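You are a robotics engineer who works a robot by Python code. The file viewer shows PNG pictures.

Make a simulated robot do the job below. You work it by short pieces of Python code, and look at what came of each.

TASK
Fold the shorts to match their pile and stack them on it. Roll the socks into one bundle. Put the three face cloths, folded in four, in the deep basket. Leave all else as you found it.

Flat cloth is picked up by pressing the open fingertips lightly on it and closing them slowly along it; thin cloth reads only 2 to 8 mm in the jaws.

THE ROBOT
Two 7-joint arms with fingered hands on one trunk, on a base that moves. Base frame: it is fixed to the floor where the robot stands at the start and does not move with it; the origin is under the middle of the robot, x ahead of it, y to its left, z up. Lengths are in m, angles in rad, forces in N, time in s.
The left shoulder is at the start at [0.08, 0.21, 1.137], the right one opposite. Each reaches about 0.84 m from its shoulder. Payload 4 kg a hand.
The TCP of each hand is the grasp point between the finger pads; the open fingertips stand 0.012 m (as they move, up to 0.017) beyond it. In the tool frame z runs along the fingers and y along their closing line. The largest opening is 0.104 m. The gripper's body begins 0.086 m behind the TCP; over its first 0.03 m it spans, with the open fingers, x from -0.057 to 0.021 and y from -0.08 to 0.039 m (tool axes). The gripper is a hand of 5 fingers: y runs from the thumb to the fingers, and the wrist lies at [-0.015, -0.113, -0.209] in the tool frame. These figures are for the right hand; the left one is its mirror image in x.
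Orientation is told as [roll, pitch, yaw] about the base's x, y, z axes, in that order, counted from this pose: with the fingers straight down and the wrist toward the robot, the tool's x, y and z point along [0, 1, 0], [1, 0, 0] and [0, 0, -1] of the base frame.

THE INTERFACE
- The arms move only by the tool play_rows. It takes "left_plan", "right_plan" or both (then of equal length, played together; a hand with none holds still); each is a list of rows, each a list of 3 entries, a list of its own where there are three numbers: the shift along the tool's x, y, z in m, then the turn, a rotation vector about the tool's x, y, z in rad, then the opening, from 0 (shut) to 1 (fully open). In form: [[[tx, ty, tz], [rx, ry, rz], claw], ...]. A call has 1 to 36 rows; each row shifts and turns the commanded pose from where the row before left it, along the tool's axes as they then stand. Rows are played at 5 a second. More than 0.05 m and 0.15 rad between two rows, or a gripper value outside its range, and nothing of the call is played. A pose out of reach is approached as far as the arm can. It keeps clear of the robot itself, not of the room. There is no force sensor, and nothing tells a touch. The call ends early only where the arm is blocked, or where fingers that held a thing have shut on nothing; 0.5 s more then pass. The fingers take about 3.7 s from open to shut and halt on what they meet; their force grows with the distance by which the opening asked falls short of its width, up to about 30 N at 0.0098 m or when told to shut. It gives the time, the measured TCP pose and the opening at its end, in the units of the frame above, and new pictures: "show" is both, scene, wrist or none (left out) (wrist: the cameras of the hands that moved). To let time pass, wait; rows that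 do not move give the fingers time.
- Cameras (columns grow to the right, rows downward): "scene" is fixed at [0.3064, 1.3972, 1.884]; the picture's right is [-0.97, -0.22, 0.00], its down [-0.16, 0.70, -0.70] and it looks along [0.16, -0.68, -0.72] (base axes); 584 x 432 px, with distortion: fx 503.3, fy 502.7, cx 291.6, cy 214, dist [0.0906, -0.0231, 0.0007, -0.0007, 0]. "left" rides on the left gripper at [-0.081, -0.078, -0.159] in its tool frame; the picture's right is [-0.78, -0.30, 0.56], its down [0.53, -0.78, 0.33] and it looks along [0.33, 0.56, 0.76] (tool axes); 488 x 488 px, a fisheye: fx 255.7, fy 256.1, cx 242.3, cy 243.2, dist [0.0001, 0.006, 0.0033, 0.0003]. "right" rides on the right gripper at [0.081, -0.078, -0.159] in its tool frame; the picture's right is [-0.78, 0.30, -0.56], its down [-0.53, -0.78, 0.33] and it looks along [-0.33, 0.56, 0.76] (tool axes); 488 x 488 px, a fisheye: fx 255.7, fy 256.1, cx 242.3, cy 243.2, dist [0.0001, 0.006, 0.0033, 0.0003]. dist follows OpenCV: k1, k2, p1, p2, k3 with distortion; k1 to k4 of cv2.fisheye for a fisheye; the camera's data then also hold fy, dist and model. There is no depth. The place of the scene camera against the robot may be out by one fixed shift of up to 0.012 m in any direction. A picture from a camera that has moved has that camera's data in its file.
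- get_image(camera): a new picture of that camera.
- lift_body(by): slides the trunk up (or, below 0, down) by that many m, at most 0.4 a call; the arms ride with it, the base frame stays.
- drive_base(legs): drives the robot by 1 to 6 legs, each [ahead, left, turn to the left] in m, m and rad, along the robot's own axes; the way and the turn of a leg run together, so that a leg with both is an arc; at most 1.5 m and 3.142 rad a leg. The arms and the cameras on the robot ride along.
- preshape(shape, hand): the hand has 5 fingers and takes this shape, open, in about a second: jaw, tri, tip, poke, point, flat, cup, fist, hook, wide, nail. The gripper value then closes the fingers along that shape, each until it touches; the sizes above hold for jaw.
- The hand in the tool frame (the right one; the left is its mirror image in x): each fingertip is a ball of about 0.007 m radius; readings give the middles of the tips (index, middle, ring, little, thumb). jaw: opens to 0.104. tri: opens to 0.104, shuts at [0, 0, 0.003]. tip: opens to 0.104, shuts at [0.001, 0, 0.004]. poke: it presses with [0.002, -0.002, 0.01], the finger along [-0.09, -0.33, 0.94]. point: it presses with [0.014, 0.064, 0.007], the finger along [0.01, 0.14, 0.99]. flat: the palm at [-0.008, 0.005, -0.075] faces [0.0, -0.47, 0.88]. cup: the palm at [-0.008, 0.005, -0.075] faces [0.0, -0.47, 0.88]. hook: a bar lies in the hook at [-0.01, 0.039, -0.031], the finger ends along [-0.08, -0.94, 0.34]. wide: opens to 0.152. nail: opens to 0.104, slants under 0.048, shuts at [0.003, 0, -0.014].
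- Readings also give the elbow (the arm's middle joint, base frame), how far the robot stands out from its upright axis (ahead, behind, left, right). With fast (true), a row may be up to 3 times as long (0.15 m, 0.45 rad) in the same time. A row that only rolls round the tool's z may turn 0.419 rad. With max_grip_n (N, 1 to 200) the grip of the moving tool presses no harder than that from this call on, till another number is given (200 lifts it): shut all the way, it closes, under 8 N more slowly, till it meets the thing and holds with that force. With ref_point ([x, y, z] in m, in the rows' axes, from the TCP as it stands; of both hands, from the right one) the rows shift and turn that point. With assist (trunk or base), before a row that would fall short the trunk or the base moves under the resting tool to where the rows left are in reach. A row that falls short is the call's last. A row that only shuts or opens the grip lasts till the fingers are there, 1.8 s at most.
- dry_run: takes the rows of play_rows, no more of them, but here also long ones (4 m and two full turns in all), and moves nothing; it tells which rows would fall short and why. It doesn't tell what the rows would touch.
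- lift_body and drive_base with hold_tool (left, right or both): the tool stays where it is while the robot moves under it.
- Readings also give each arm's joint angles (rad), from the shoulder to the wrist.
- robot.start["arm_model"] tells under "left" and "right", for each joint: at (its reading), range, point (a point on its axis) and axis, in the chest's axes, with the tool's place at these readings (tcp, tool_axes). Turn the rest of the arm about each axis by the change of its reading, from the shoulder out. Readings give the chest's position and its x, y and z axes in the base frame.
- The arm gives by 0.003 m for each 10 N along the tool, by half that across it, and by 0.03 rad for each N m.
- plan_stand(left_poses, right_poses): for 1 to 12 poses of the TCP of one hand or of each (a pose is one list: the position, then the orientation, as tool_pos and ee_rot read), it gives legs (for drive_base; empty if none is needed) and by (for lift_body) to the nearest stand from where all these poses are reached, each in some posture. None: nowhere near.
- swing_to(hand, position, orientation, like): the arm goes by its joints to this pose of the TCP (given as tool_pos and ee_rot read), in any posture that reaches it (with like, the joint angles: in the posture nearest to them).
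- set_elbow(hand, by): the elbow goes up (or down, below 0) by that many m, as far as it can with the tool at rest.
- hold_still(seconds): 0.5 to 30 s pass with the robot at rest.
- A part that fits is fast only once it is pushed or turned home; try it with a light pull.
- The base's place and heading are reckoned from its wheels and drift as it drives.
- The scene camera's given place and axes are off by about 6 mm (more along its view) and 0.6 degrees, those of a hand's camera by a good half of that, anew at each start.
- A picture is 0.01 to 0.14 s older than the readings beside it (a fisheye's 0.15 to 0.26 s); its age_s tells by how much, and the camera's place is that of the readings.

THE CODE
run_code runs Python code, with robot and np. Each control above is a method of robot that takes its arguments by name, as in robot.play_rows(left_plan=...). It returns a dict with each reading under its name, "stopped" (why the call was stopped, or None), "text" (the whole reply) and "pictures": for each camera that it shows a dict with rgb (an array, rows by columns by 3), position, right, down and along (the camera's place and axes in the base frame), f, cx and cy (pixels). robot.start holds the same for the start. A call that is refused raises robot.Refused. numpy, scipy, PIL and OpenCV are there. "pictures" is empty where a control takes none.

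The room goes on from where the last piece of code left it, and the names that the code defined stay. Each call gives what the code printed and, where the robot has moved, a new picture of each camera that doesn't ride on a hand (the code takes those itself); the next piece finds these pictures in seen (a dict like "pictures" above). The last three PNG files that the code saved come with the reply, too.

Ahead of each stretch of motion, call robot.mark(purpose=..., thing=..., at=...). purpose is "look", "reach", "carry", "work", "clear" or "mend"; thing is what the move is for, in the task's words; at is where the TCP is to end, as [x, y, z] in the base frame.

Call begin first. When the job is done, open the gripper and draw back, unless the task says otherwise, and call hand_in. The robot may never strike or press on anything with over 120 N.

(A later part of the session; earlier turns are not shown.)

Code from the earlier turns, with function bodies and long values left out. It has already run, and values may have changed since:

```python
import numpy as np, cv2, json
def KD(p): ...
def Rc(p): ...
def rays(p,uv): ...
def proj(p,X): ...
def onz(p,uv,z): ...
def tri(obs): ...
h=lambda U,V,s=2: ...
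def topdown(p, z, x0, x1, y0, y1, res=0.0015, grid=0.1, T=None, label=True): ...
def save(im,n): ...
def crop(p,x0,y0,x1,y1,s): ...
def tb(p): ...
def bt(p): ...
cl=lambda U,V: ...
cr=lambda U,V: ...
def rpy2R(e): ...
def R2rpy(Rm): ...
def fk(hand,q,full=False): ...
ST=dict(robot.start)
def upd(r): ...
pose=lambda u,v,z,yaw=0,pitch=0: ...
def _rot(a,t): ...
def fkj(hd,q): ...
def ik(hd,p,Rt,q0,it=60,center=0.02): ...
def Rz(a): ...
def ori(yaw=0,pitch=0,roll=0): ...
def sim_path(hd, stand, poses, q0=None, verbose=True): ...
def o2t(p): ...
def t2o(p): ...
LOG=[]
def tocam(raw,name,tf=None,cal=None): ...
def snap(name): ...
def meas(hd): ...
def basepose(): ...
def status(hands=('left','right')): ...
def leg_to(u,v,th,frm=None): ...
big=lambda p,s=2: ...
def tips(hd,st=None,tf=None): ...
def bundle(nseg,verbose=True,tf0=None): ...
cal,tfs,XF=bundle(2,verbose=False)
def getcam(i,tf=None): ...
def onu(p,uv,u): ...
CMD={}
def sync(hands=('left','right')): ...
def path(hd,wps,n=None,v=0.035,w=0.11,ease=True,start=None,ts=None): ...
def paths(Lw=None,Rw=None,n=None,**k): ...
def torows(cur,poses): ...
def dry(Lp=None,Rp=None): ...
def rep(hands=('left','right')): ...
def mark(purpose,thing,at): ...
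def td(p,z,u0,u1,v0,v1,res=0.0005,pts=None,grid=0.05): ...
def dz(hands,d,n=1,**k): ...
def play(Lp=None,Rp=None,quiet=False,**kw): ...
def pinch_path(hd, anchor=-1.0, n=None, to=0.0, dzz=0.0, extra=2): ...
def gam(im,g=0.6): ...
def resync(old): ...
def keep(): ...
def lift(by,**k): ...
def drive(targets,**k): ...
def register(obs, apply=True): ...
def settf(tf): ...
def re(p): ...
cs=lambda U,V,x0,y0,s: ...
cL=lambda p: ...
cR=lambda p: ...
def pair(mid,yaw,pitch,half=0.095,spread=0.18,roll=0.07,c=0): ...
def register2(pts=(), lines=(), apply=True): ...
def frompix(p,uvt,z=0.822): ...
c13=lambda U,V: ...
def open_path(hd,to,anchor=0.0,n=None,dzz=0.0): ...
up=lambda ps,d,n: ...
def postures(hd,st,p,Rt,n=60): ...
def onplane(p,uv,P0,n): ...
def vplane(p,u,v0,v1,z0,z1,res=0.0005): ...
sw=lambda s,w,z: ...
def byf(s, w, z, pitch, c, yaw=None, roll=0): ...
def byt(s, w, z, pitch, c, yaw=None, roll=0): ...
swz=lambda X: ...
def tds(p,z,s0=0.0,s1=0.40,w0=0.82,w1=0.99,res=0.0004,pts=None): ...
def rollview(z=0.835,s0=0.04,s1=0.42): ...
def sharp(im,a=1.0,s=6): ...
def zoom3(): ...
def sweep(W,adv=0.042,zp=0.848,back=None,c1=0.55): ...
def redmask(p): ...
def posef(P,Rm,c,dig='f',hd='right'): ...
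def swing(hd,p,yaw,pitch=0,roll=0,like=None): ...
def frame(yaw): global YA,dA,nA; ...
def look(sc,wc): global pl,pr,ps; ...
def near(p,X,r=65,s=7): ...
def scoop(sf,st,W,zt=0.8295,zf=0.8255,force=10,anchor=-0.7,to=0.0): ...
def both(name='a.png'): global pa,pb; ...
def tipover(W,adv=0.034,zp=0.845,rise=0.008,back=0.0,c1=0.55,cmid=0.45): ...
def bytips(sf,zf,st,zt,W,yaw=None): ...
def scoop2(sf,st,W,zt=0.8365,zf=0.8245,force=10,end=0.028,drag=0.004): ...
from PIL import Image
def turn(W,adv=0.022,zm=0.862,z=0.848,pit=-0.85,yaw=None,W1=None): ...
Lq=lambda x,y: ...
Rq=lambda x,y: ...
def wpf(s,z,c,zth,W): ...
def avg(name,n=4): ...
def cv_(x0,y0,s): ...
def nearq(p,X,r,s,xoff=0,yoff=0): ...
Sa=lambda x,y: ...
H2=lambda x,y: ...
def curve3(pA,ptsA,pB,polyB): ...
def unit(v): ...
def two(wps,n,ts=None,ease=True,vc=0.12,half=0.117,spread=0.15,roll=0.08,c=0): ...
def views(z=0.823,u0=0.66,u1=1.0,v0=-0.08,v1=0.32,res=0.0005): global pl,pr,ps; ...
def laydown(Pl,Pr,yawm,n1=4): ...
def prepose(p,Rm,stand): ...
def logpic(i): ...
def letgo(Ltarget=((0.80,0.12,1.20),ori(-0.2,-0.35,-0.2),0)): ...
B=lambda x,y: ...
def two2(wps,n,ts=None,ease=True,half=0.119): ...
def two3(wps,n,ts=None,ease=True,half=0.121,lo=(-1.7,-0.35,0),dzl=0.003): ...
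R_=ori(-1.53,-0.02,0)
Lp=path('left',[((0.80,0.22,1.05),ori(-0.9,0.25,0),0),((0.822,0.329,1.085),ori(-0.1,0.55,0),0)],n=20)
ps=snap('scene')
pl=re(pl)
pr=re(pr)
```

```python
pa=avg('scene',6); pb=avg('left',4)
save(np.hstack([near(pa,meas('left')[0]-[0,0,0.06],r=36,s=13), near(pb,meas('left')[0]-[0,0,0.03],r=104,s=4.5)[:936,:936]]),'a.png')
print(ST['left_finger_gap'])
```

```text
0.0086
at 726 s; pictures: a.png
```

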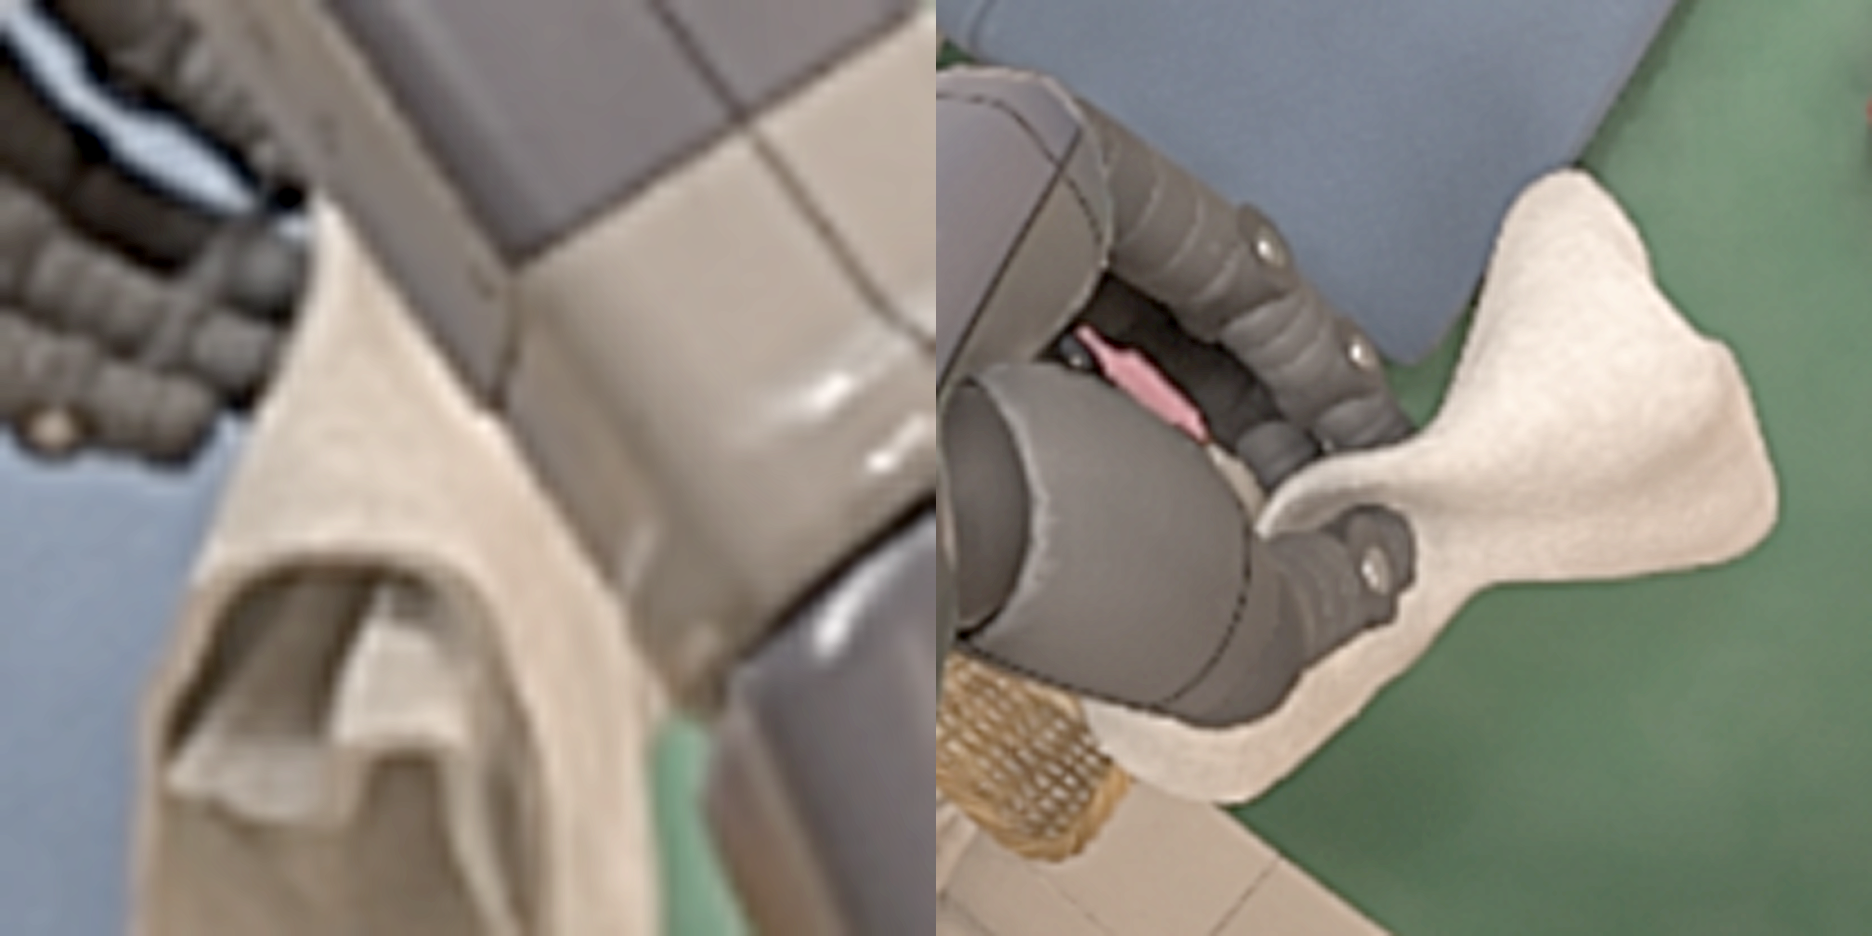

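```python
for i in range(395,460):
    l=LOG[i]; st=l['st']
    if l['name']!='right' or True:
        p=(np.array(st['left_tool_pos'])-l['tf']['o'])@Rz(l['tf']['a'])
        print(i,l['name'][0],st['time_s'],p.round(3),st['left_finger_gap'],end=' | ' if l['name']!='right' else '\n')
```

```text
395 r 585.9 [0.799 0.12  1.191] 0.0
396 l 585.9 [0.799 0.12  1.191] 0.0 | 397 r 590.9 [0.799 0.12  1.19 ] 0.0
398 l 590.9 [0.799 0.12  1.19 ] 0.0 | 399 s 595.0 [0.899 0.23  1.112] 0.0 | 400 l 595.0 [0.899 0.23  1.112] 0.0 | 401 r 595.0 [0.899 0.23  1.112] 0.0
402 s 599.1 [0.744 0.237 0.933] 0.0 | 403 l 599.1 [0.744 0.237 0.933] 0.0 | 404 r 599.1 [0.744 0.237 0.933] 0.0
405 s 602.2 [0.866 0.231 0.855] 0.0 | 406 l 602.2 [0.866 0.231 0.855] 0.0 | 407 r 602.2 [0.866 0.231 0.855] 0.0
408 s 606.0 [0.892 0.222 0.876] 0.0459 | 409 l 606.0 [0.892 0.222 0.876] 0.0459 | 410 r 606.0 [0.892 0.222 0.876] 0.0459
411 l 613.6 [0.812 0.111 0.836] 0.0165 | 412 r 613.6 [0.812 0.111 0.836] 0.0165
413 l 616.3 [0.811 0.115 0.992] 0.0125 | 414 r 616.3 [0.811 0.115 0.992] 0.0125
415 s 616.3 [0.811 0.115 0.992] 0.0125 | 416 l 621.2 [0.798 0.33  1.082] 0.0116 | 417 r 621.2 [0.798 0.33  1.082] 0.0116
418 s 621.2 [0.798 0.33  1.082] 0.0116 | 419 s 625.9 [0.902 0.657 1.082] 0.0116 | 420 l 625.9 [0.902 0.657 1.082] 0.0116 | 421 r 625.9 [0.902 0.657 1.082] 0.0116
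422 l 630.8 [0.973 0.849 0.978] 0.0116 | 423 r 630.8 [0.973 0.849 0.978] 0.0116
424 s 630.8 [0.973 0.849 0.978] 0.0116 | 425 l 634.6 [1.099 0.849 0.861] 0.0116 | 426 r 634.6 [1.099 0.849 0.861] 0.0116
427 l 638.5 [1.088 0.848 0.964] 0.0337 | 428 r 638.5 [1.088 0.848 0.964] 0.0337
429 s 646.6 [0.816 0.172 1.031] 0.0416 | 430 s 646.6 [0.816 0.172 1.031] 0.0416 | 431 l 646.6 [0.816 0.172 1.031] 0.0416 | 432 l 646.6 [0.816 0.172 1.031] 0.0416 | 433 l 646.6 [0.816 0.172 1.031] 0.0416 | 434 r 646.6 [0.816 0.172 1.031] 0.0416
435 r 646.6 [0.816 0.172 1.031] 0.0416
436 r 646.6 [0.816 0.172 1.031] 0.0416
437 r 649.5 [0.822 0.172 1.032] 0.0416
438 l 649.5 [0.822 0.172 1.032] 0.0416 | 439 s 659.1 [0.822 0.172 1.032] 0.0416 | 440 l 659.1 [0.822 0.172 1.032] 0.0416 | 441 r 659.1 [0.822 0.172 1.032] 0.0416
442 s 659.1 [0.822 0.172 1.032] 0.0416 | 443 l 659.1 [0.822 0.172 1.032] 0.0416 | 444 r 659.1 [0.822 0.172 1.032] 0.0416
445 l 664.2 [0.797 0.079 1.112] 0.0353 | 446 r 664.2 [0.797 0.079 1.112] 0.0353
447 l 670.2 [0.81  0.019 1.096] 0.0 | 448 r 670.2 [0.81  0.019 1.096] 0.0
449 l 673.3 [0.805 0.068 1.156] 0.0 | 450 s 679.9 [0.799 0.122 1.202] 0.0 | 451 l 679.9 [0.799 0.122 1.202] 0.0 | 452 r 679.9 [0.799 0.122 1.202] 0.0
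453 r 683.1 [0.799 0.123 1.202] 0.0
454 r 685.3 [0.799 0.123 1.202] 0.0
455 r 689.5 [0.799 0.123 1.202] 0.0
456 s 693.3 [0.864 0.241 1.115] 0.0 | 457 l 693.3 [0.864 0.241 1.115] 0.0 | 458 r 693.3 [0.864 0.241 1.115] 0.0
459 s 697.4 [0.717 0.242 0.935] 0.0 |
at 726 s; pictures: none, as the robot has not moved
```

```python
def tcp_of(i,hd='left'):
    l=LOG[i]; return (np.array(l['st'][hd+'_tool_pos'])-l['tf']['o'])@Rz(l['tf']['a'])
ims=[near(logpic(i),tcp_of(i)-[0,0,0.06],r=40,s=8) for i in (418,419,424)]
save(np.hstack(ims),'a.png')
Image.fromarray(np.vstack([np.hstack([logpic(i)['rgb'] for i in (420,422,425,427)]),np.hstack([logpic(i)['rgb'] for i in (421,423,426,428)])])).save('b.png')
```

```text
at 726 s; pictures: a.png, b.png
```

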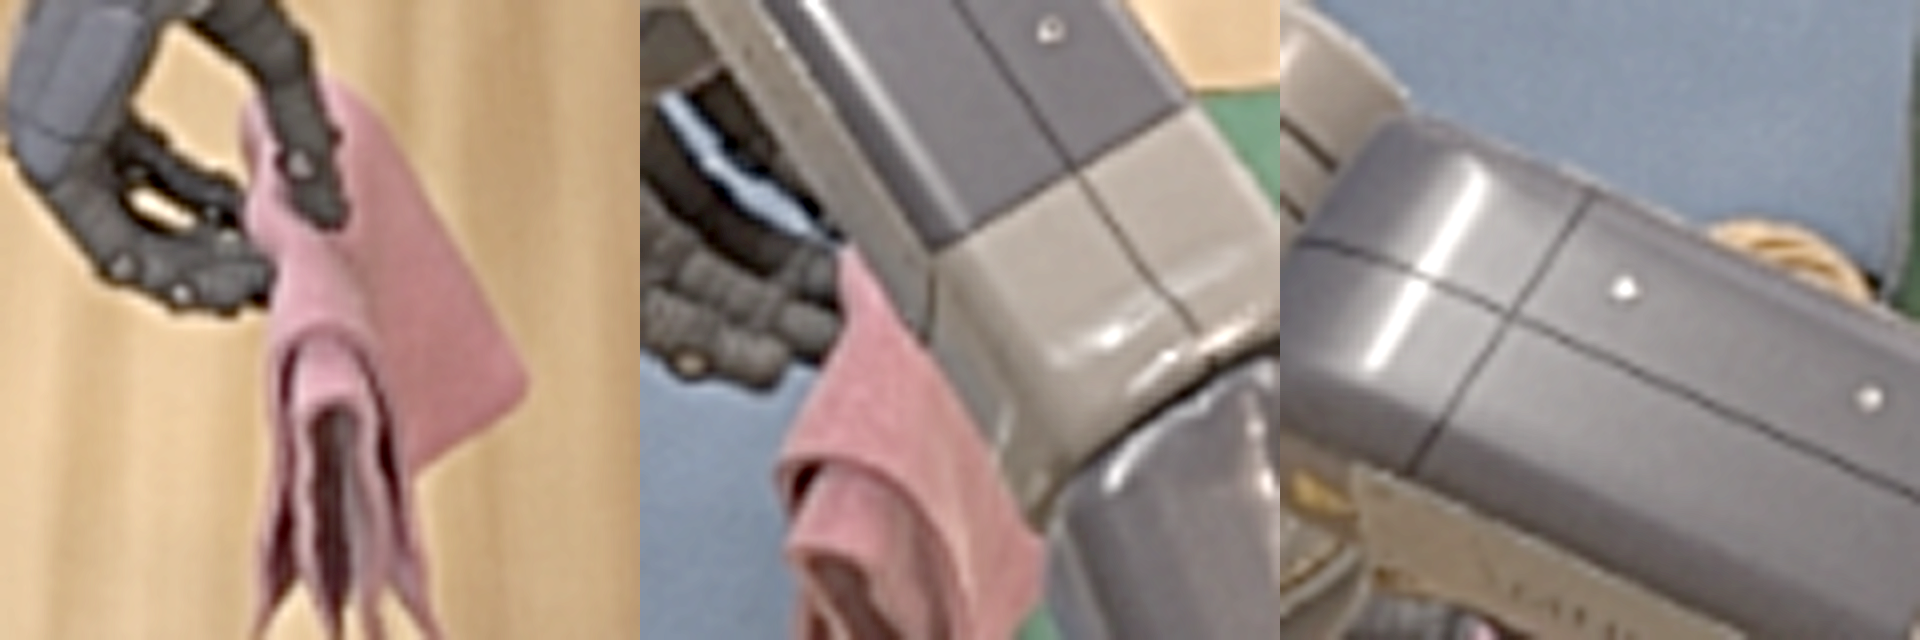

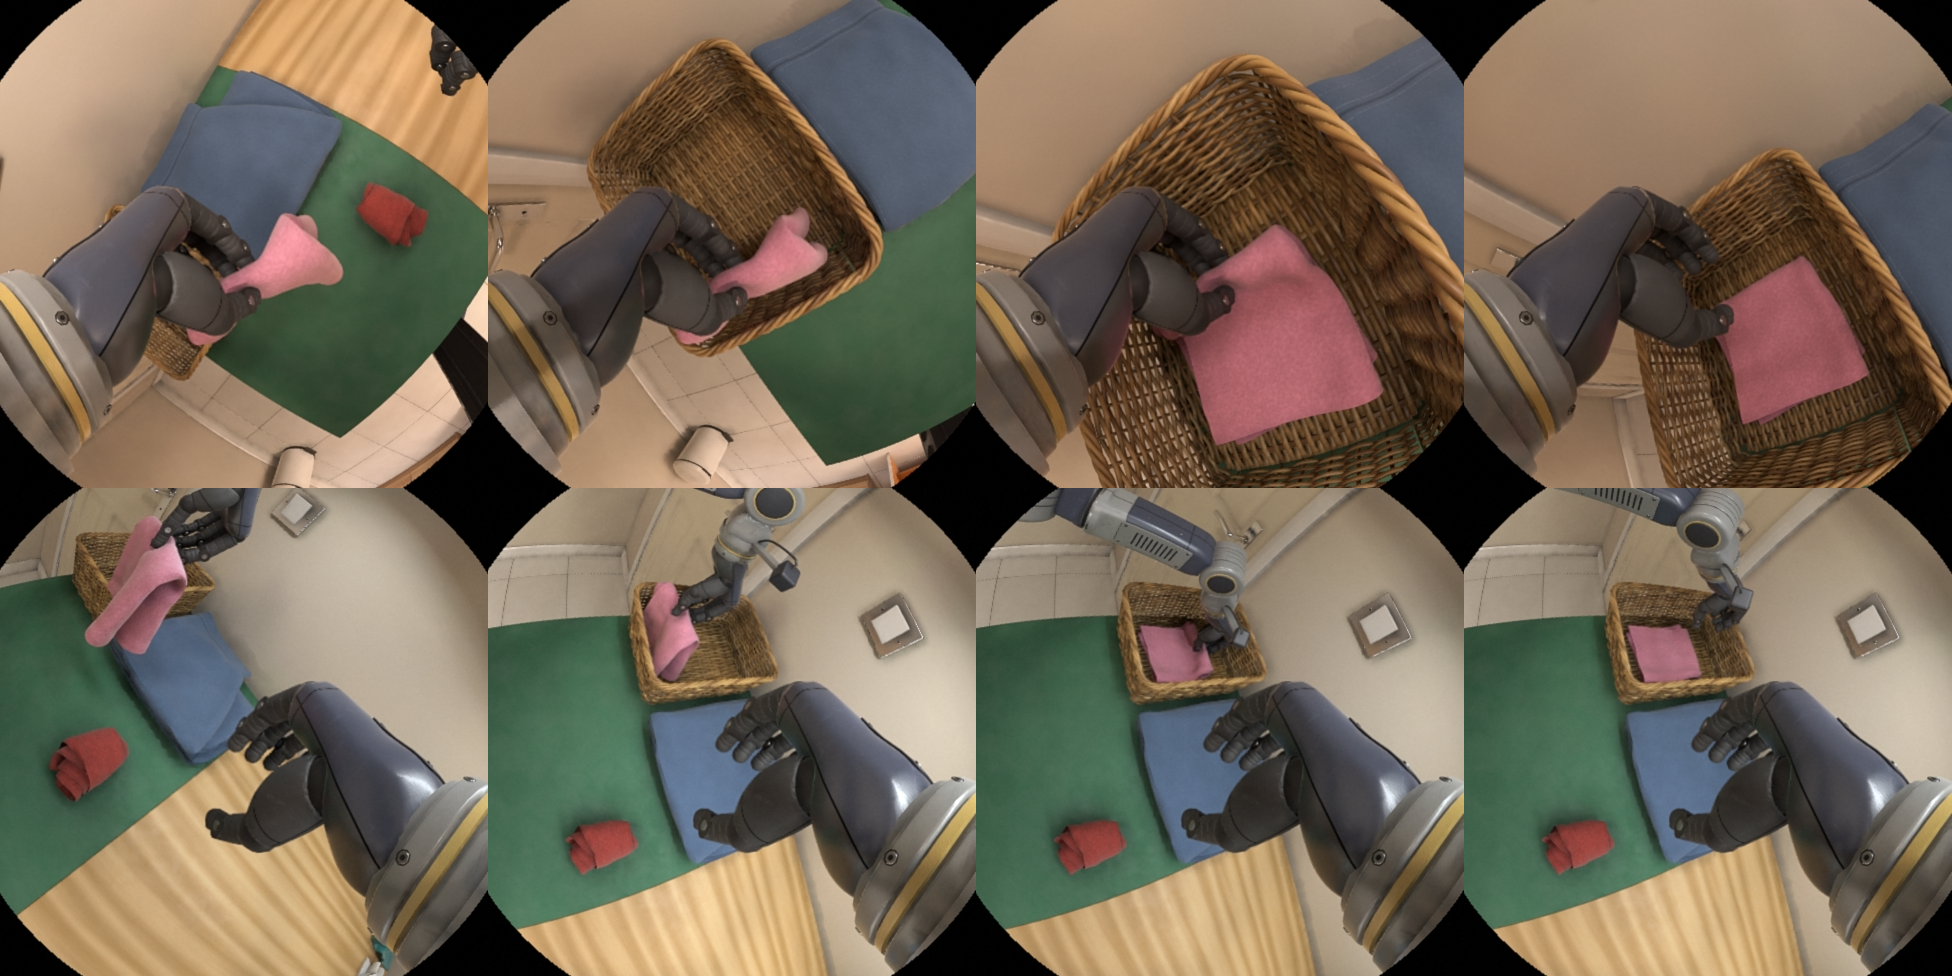

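```python
P_,R_=meas('left'); X=P_-[0,0,0.06]
uv=np.array(proj(pa,X[None]))[0].astype(int); x0,y0=uv[0]-36,uv[1]-36
ex=R_[:,0].copy(); ex[2]=0; ex/=np.linalg.norm(ex); ey=np.cross(ex,[0,0,1.])
print(ex,ey,pa.keys())
def onplane(p,uv,P0,n):
    d=rays(p,np.array(uv,float).reshape(-1,2)); d=np.array(d).reshape(-1,3); o=np.array(p['position']); t=((P0-o)@n)/(d@n); return o+t[:,None]*d
pts={'outer top':(340,555),'outer L':(165,720),'outer R':(540,760),'in L':(172,782),'valley':(300,818),'in r1':(345,750),'in r2':(445,748),'in down':(500,930)}
for k,(x,y) in pts.items():
    q=onplane(pa,(x0+(x+.5)/13-.5,y0+(y+.5)/13-.5),P_+0.068*ex,ex)[0]; print(k,((q-P_)@ey).round(3),(q[2]-P_[2]).round(3))
save(near(pa,P_-[0,0,0.085],r=42,s=12),'a.png')
```

```text
[0.3752 0.927  0.    ] [ 0.927  -0.3752  0.    ] dict_keys(['position', 'right', 'down', 'along', 'f', 'cx', 'cy', 'fy', 'dist', 'model', 'age_s', 'rgb', 'raw', 'name', 'id'])
outer top -0.029 0.041
outer L 0.007 -0.017
outer R -0.05 -0.001
in L 0.01 -0.035
valley -0.009 -0.036
in r1 -0.02 -0.012
in r2 -0.036 -0.004
in down -0.036 -0.054
at 726 s; pictures: a.png
```

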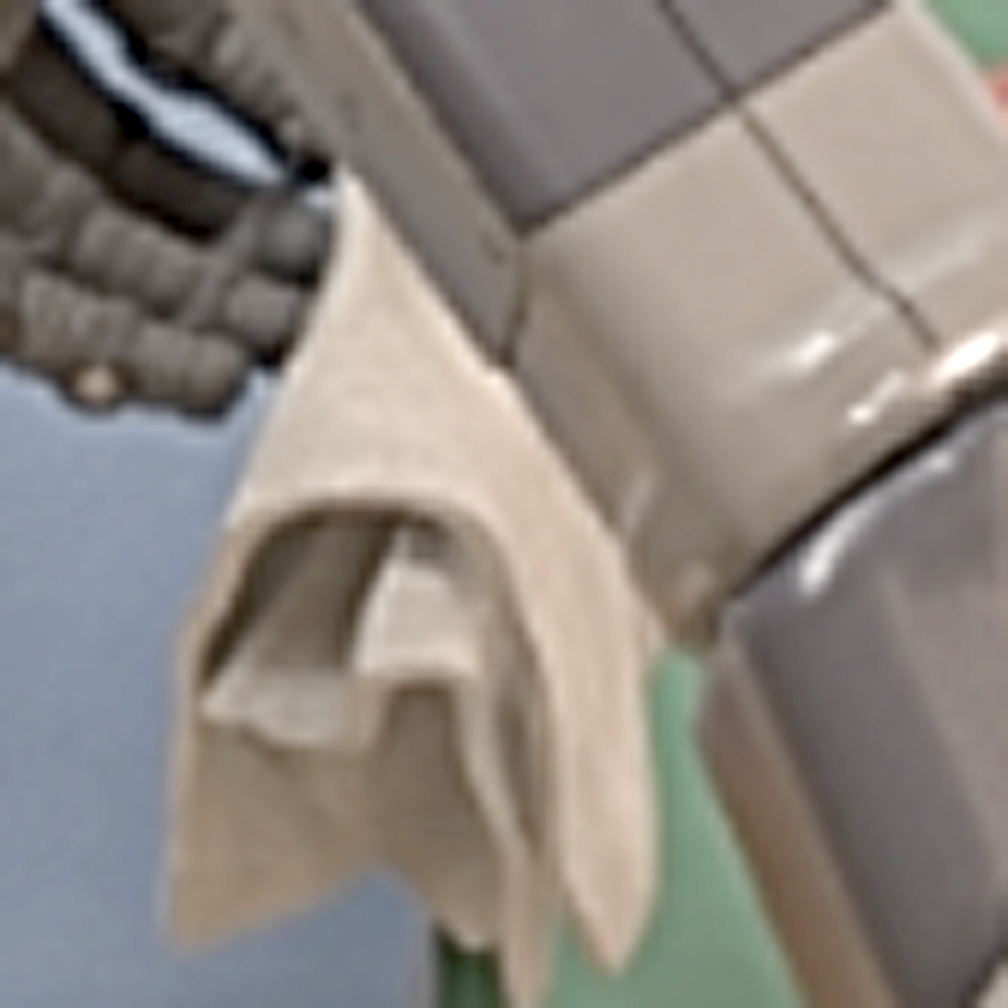

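```python
am=robot.start['arm_model']['left']
am=robot.start['arm_model']
Lp=path('left',[((0.87,0.70,1.11),ori(-1.6,0.48,0),0),((0.86,0.71,1.13),ori(-2.80,0.42,0),0)],n=24)
RR_=ori(0.34,0,1.50)
Rp=path('right',[((0.81,0.36,1.02),ori(0.34,-0.1,0.8),0.7),((0.855,0.525,1.035),RR_,0.9)],n=24)
b=basepose()
sim_path('left',b,[(p,R) for p,R,c in Lp[3::4]]); sim_path('right',b,[(p,R) for p,R,c in Rp[3::4]]+[(np.array([0.815,0.655,1.035]),RR_),(np.array([0.815,0.655,1.09]),RR_)])
dry(Lp,Rp)
print(max(np.linalg.norm(r[1]) for r in torows(CMD['left'],Lp)))
```

```text
left [0.884 0.683 1.09 ] err 0.000 0.00 q [ 0.59  1.75 -1.3   1.17  1.61 -1.79  0.33] elbow [0.75 0.93 1.23]
left [0.876 0.693 1.1  ] err 0.000 0.00 q [ 0.62  1.77 -1.27  1.21  1.69 -1.78 -0.14] elbow [0.74 0.94 1.24]
left [0.87 0.7  1.11] err 0.000 0.00 q [ 0.64  1.78 -1.24  1.24  1.77 -1.81 -0.6 ] elbow [0.74 0.95 1.24]
left [0.865 0.705 1.119] err 0.000 0.00 q [ 0.64  1.79 -1.23  1.22  1.86 -1.88 -1.07] elbow [0.74 0.94 1.24]
left [0.861 0.709 1.127] err 0.000 0.00 q [ 0.64  1.83 -1.25  1.21  1.95 -1.96 -1.54] elbow [0.74 0.94 1.26]
left [0.86 0.71 1.13] err 0.000 0.00 q [ 0.65  1.88 -1.31  1.21  2.02 -1.97 -1.76] elbow [0.73 0.95 1.27]
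right [0.785 0.272 0.993] err 0.000 0.00 q [ 1.08  1.27 -1.28  1.53  1.59 -1.07 -0.28] elbow [0.37 0.15 1.09]
right [0.795 0.306 1.007] err 0.000 0.00 q [ 0.94  1.26 -1.2   1.33  1.81 -1.22 -0.28] elbow [0.41 0.16 1.08]
right [0.808 0.352 1.018] err 0.000 0.00 q [ 0.79  1.22 -1.13  1.15  1.97 -1.33 -0.22] elbow [0.45 0.18 1.07]
right [0.824 0.411 1.027] err 0.000 0.00 q [ 0.64  1.13 -1.05  1.03  2.08 -1.36 -0.11] elbow [0.48 0.21 1.05]
right [0.845 0.488 1.033] err 0.000 0.00 q [ 0.45  1.02 -0.95  0.95  2.16 -1.3   0.  ] elbow [0.51 0.25 1.02]
right [0.855 0.525 1.035] err 0.000 0.00 q [ 0.33  0.96 -0.87  0.91  2.17 -1.27  0.04] elbow [0.52 0.28 1.  ]
right [0.815 0.655 1.035] err 0.000 0.00 q [ 0.24  0.8  -0.94  1.25  2.   -0.95  0.22] elbow [0.51 0.31 0.97]
right [0.815 0.655 1.09 ] err 0.000 0.00 q [ 0.23  0.88 -0.91  1.32  1.95 -0.95  0.39] elbow [0.52 0.3  0.98]
DRY: every row is in reach
0.12560593555816185
at 726 s; pictures: scene
```

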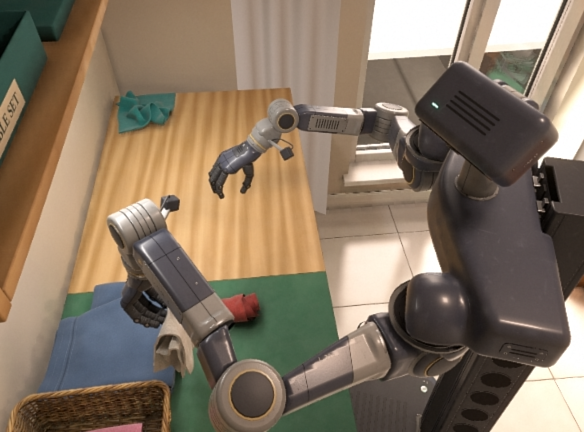

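```python
Lp=path('left',[((0.87,0.70,1.105),ori(-1.6,0.53,0),0),((0.86,0.71,1.12),ori(-2.80,0.52,0),0)],n=24)
Rp=path('right',[((0.81,0.36,1.015),ori(0.34,-0.1,0.8),0.7),((0.855,0.525,1.03),RR_,0.9)],n=24)
mark('mend','white face cloth',(0.855,0.525,1.03))
if dry(Lp,Rp): play(Lp,Rp); upd(robot.hold_still(seconds=0.8))
ps=snap('scene'); pl=snap('left'); pr=snap('right')
Image.fromarray(np.hstack([pl['rgb'],pr['rgb']])).resize((1952,976),Image.LANCZOS).save('b.png')
save(near(pr,meas('left')[0]+[0.02,-0.06,-0.05],r=110,s=4.5),'a.png')
```

```text
DRY: every row is in reach
l t=731.7 p [0.8594 0.7104 1.1231] d(mm) [-0.6  0.4  3.1] dR [0.002 0.001 0.01 ] gap 0.0086 tipz [1.1076 1.109  1.1125 1.122  1.1186] elb [0.74 0.95 1.25]
r t=731.7 p [0.8535 0.5277 1.0327] d(mm) [-1.5  2.7  2.7] dR [-0.002  0.003  0.003] gap 0.0934 tipz [1.032  1.0142 0.9989 0.9851 1.0255] elb [0.52 0.26 1.02]
at 733 s; pictures: scene, b.png, a.png
```

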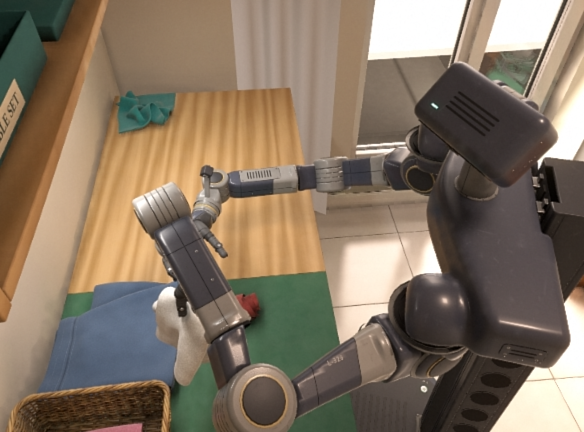

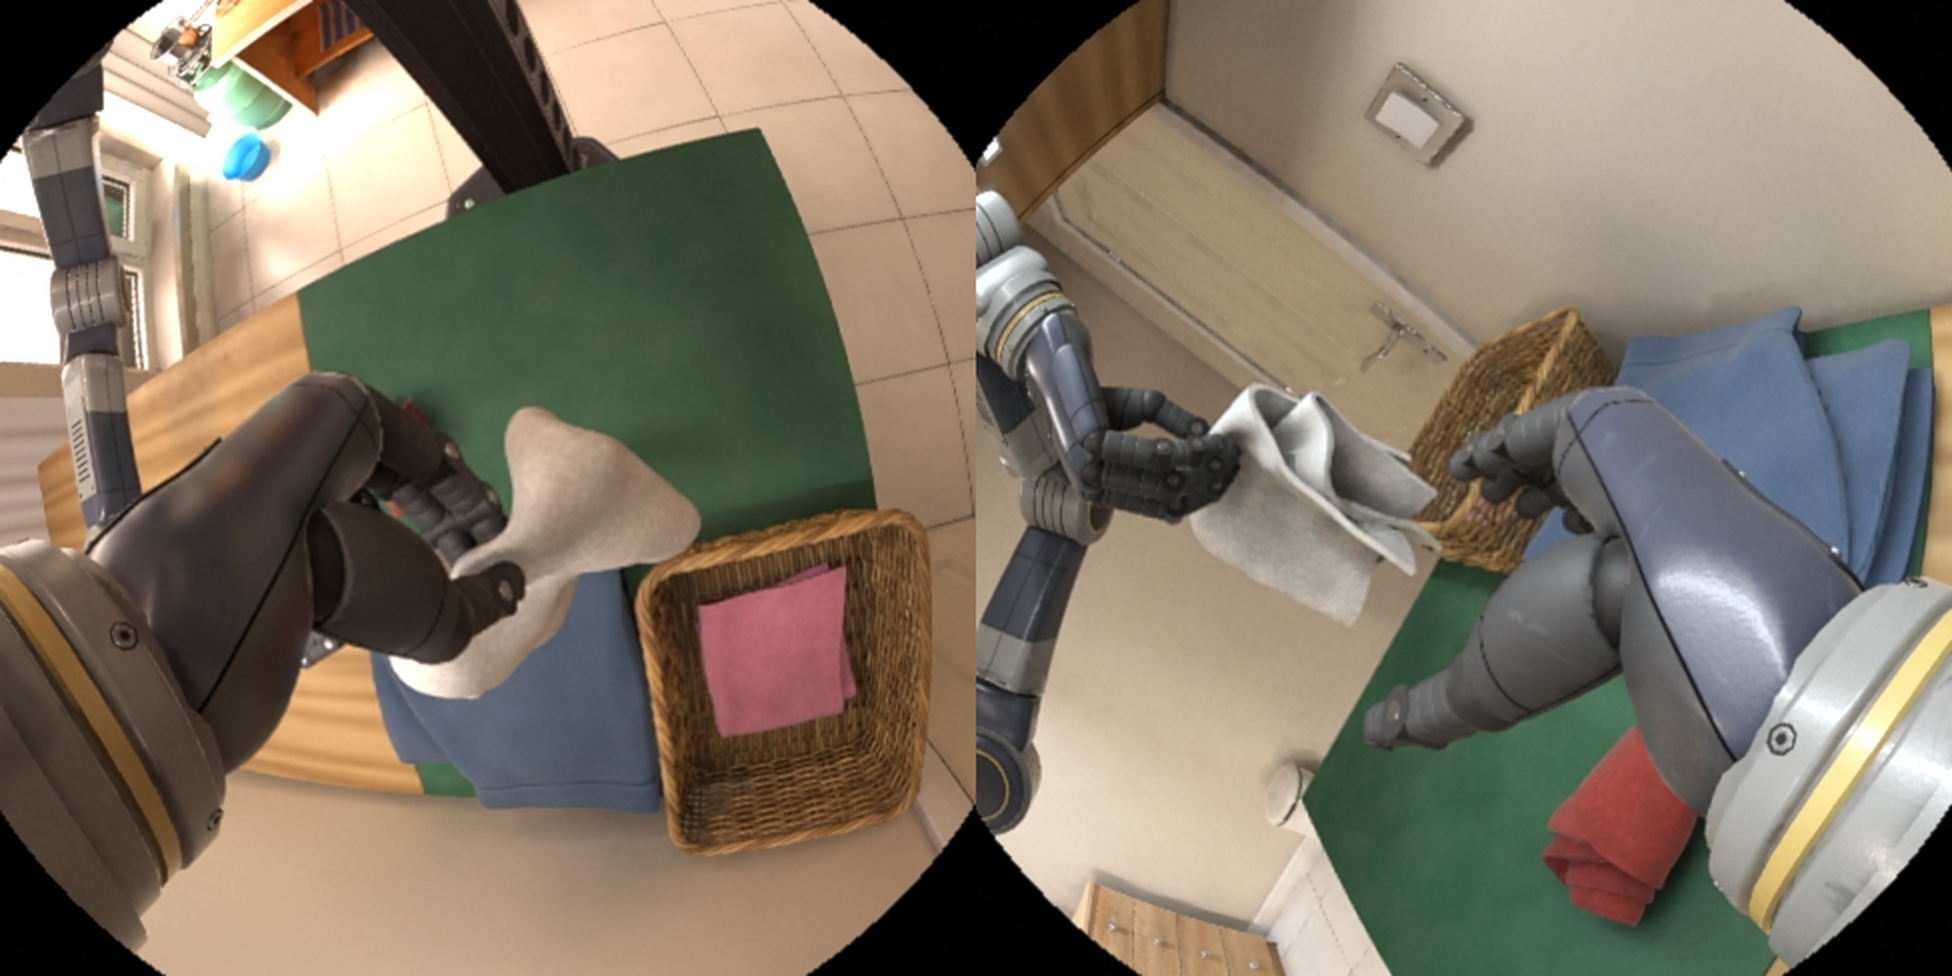

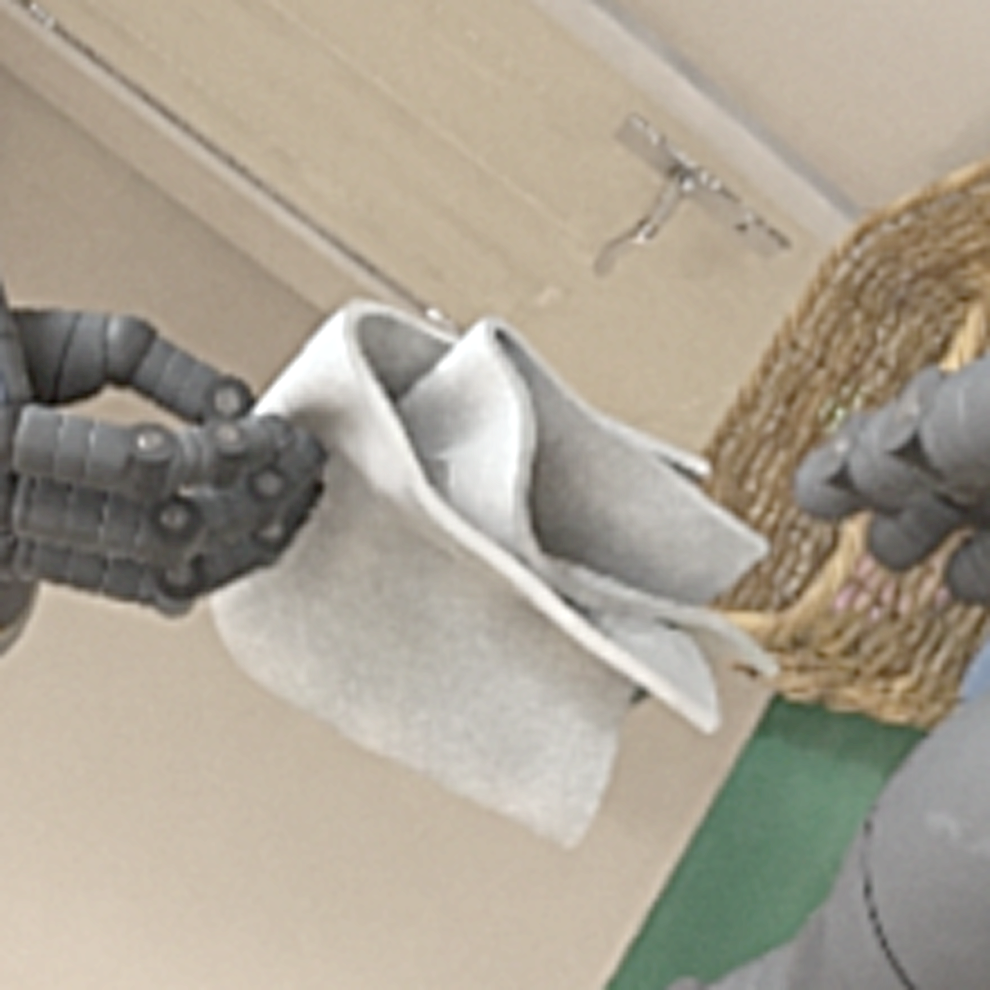

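```python
def upright(p,X,w=0.22,n=1000):
    o=np.array(p['position']); d=np.array(X)-o; D=np.linalg.norm(d); d/=D; r=np.cross(d,[0,0,1.]); r/=np.linalg.norm(r); dn=np.cross(d,r)
    g=(np.arange(n)-n/2)*w/n; A,B=np.meshgrid(g,g); Q=np.array(X)+A[...,None]*r+B[...,None]*dn
    uv=np.array(proj(p,Q.reshape(-1,3))).reshape(n,n,2).astype(np.float32)
    return cv2.remap(p['rgb'],uv[...,0],uv[...,1],cv2.INTER_LANCZOS4),Q
pra=avg('right',4)
Xc=meas('left')[0]+[0.02,-0.06,-0.055]
im,Q=upright(pra,Xc); save(sharp(im,0.8,6),'a.png')
```

```text
at 733 s; pictures: a.png
```

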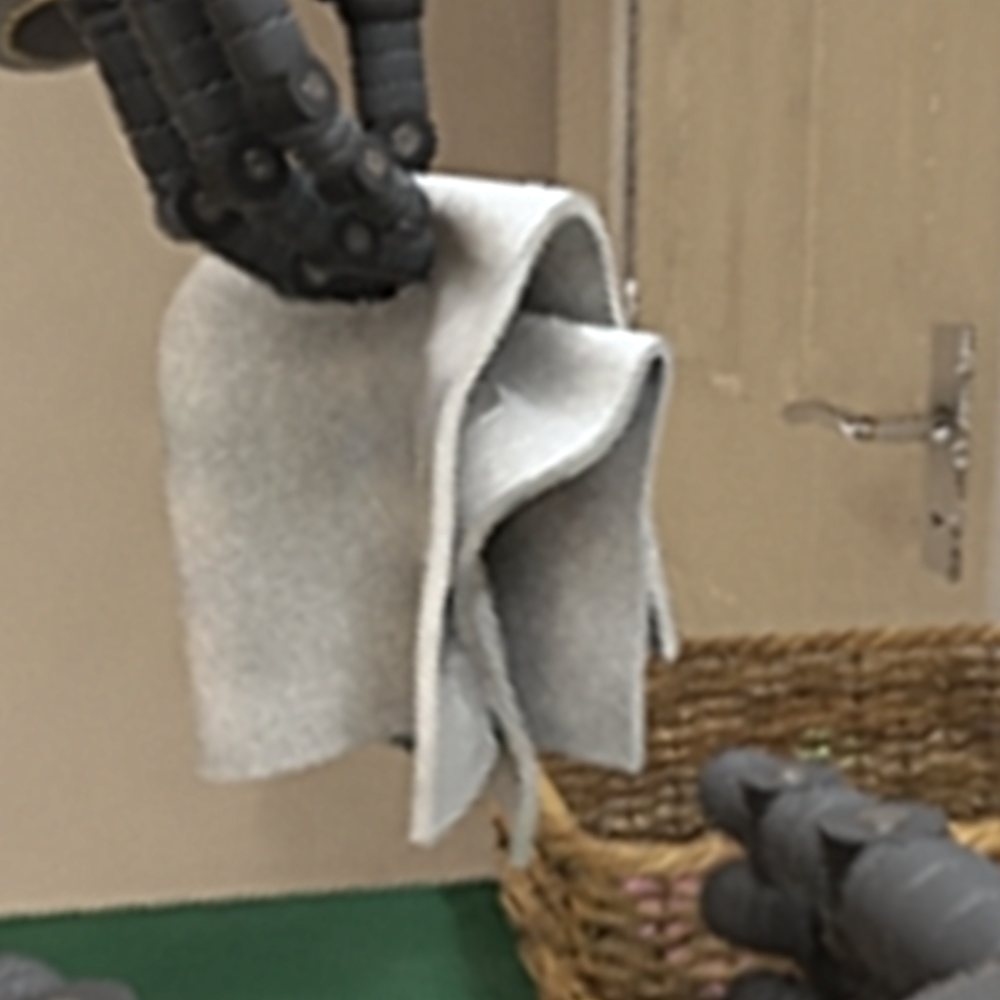

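```python
P_,R_=meas('left'); ex=R_[:,0].copy(); ex[2]=0; ex/=np.linalg.norm(ex); ey=np.cross(ex,[0,0,1.])
o=np.array(pra['position']); print('cam rel',((o-P_)@ex).round(3),((o-P_)@ey).round(3),(o-P_)[2].round(3))
def on_x(xy,off):
    d=Q[xy[1],xy[0]]-o; t=((P_+off*ex-o)@ex)/(d@ex); q=o+t*d-P_; return np.array([q@ex,q@ey,q[2]]).round(3)
for k,xy,offs in [('outer crest',(575,200),(0.06,0.075)),('inner crest',(658,345),(0.06,0.075,0.09)),('shoulder',(478,540),(0.06,0.075)),('F outer',(422,840),(0.06,0.075,0.09)),('F inner',(520,865),(0.06,0.075)),('T inner',(638,770),(0.06,0.075)),('T outer',(672,658),(0.05,0.06,0.075)),('F closed',(205,778),(-0.07,)),('closed crest',(200,260),(-0.07,))]:
    print(k,[on_x(xy,f) for f in offs])
save(near(ps,P_-[0,0,0.06],r=50,s=9),'c.png')
```

```text
cam rel 0.318 0.145 -0.001
outer crest [array([ 0.06 , -0.019,  0.01 ]), array([ 0.075, -0.009,  0.009])]
inner crest [array([ 0.06 , -0.042, -0.023]), array([ 0.075, -0.031, -0.021]), array([ 0.09, -0.02, -0.02])]
shoulder [array([ 0.06 ,  0.006, -0.064]), array([ 0.075,  0.014, -0.061])]
F outer [array([ 0.06 ,  0.02 , -0.132]), array([ 0.075,  0.028, -0.124]), array([ 0.09 ,  0.035, -0.117])]
F inner [array([ 0.06 , -0.005, -0.144]), array([ 0.075,  0.003, -0.136])]
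T inner [array([ 0.06 , -0.039, -0.127]), array([ 0.075, -0.028, -0.119])]
T outer [array([ 0.05 , -0.056, -0.103]), array([ 0.06 , -0.048, -0.1  ]), array([ 0.075, -0.037, -0.094])]
F closed [array([-0.07 ,  0.031, -0.161])]
closed crest [array([-0.07 ,  0.026, -0.004])]
at 733 s; pictures: c.png
```

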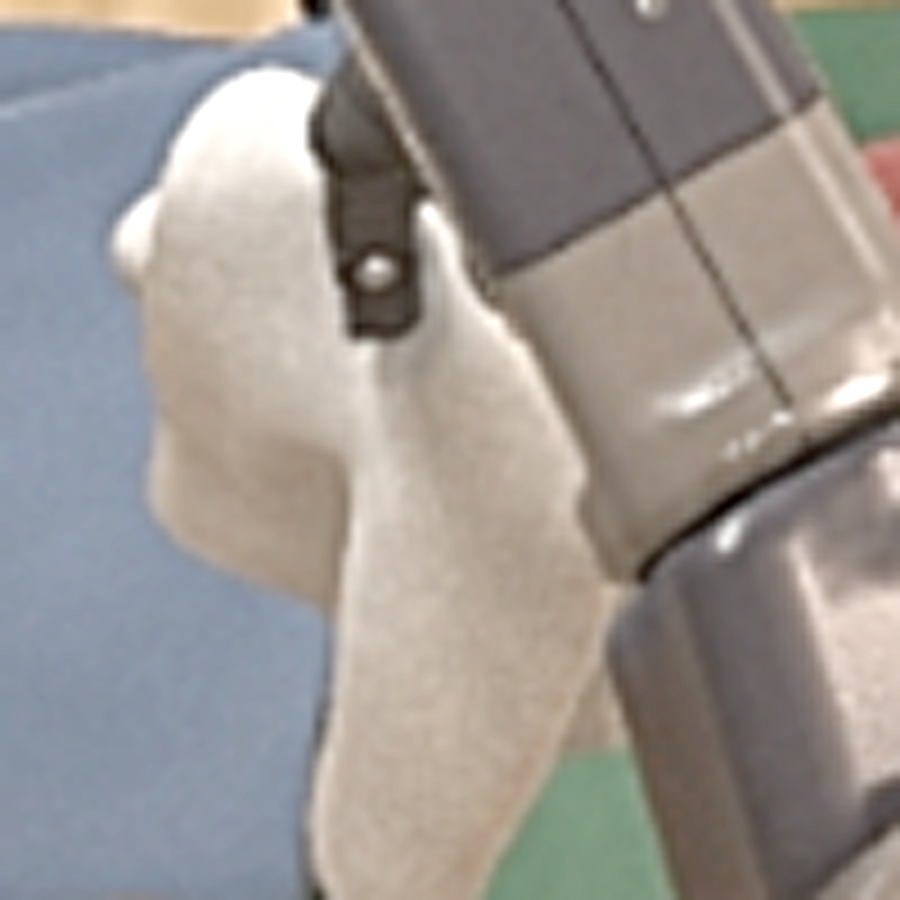

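```python
Lp=path('left',[((0.92,0.775,1.125),ori(-1.5,0.53,0),0),((1.0,0.845,1.11),ori(-0.15,0.55,0),0),((0.995,0.847,1.05),ori(0,0.55,0),0),((0.98,0.847,1.0),ori(0,0.55,0),0)],n=36,ts=[0.33,0.68,0.85,1])
Rp=path('right',[((0.83,0.47,1.05),ori(0.4,-0.1,0.7),0.7),((0.82,0.43,1.07),ori(0.45,-0.2,0.0),0.55)],n=20); Rp+= [Rp[-1]]*16
print(max(np.linalg.norm(r[1]) for r in torows(CMD['left'],Lp)))
mark('carry','white face cloth',(0.98,0.847,1.0))
if dry(Lp,Rp): play(Lp,Rp)
ps=snap('scene'); pl=snap('left'); pr=snap('right')
Image.fromarray(np.hstack([pl['rgb'],pr['rgb']])).resize((1952,976),Image.LANCZOS).save('b.png')
```

```text
0.136787971955824
DRY: every row is in reach
l t=740.3 p [0.9787 0.8486 1.0038] d(mm) [-1.3  1.6  3.8] dR [ 0.002 -0.002  0.004] gap 0.0086 tipz [0.9884 0.9884 0.9931 1.0025 0.9988] elb [0.72 1.   1.19]
r t=740.3 p [0.818  0.4326 1.0722] d(mm) [-2.   2.6  2.2] dR [0.002 0.004 0.008] gap 0.0584 tipz [1.0683 1.068  1.0716 1.0847 1.0555] elb [0.46 0.16 1.19]
at 741 s; pictures: scene, b.png
```

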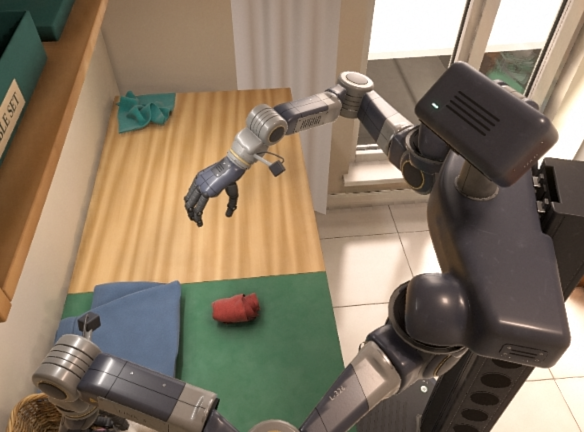

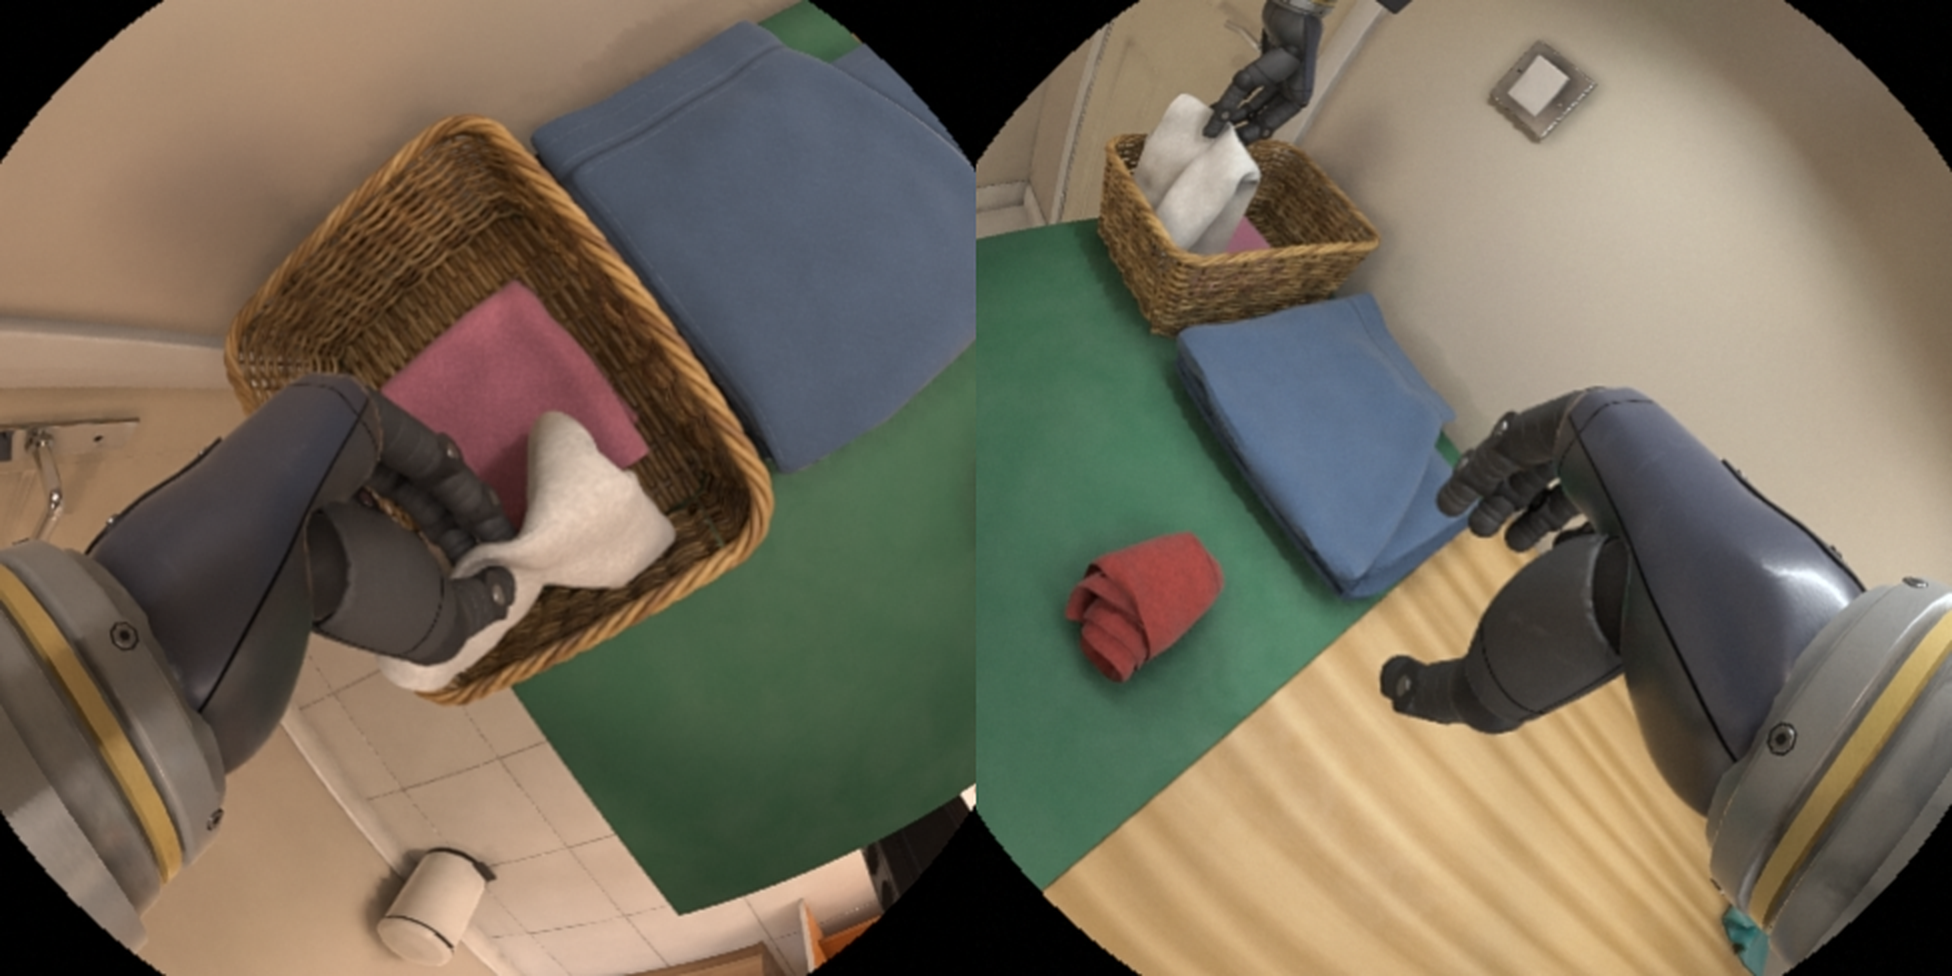

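```python
save(np.hstack([gam(td(pl,z,0.88,1.24,0.68,1.0,res=0.0004),0.8) for z in (0.845,0.94)]),'a.png')
save(near(pr,np.array([0.98,0.84,0.93]),r=70,s=7),'c.png')
```

```text
at 741 s; pictures: a.png, c.png
```

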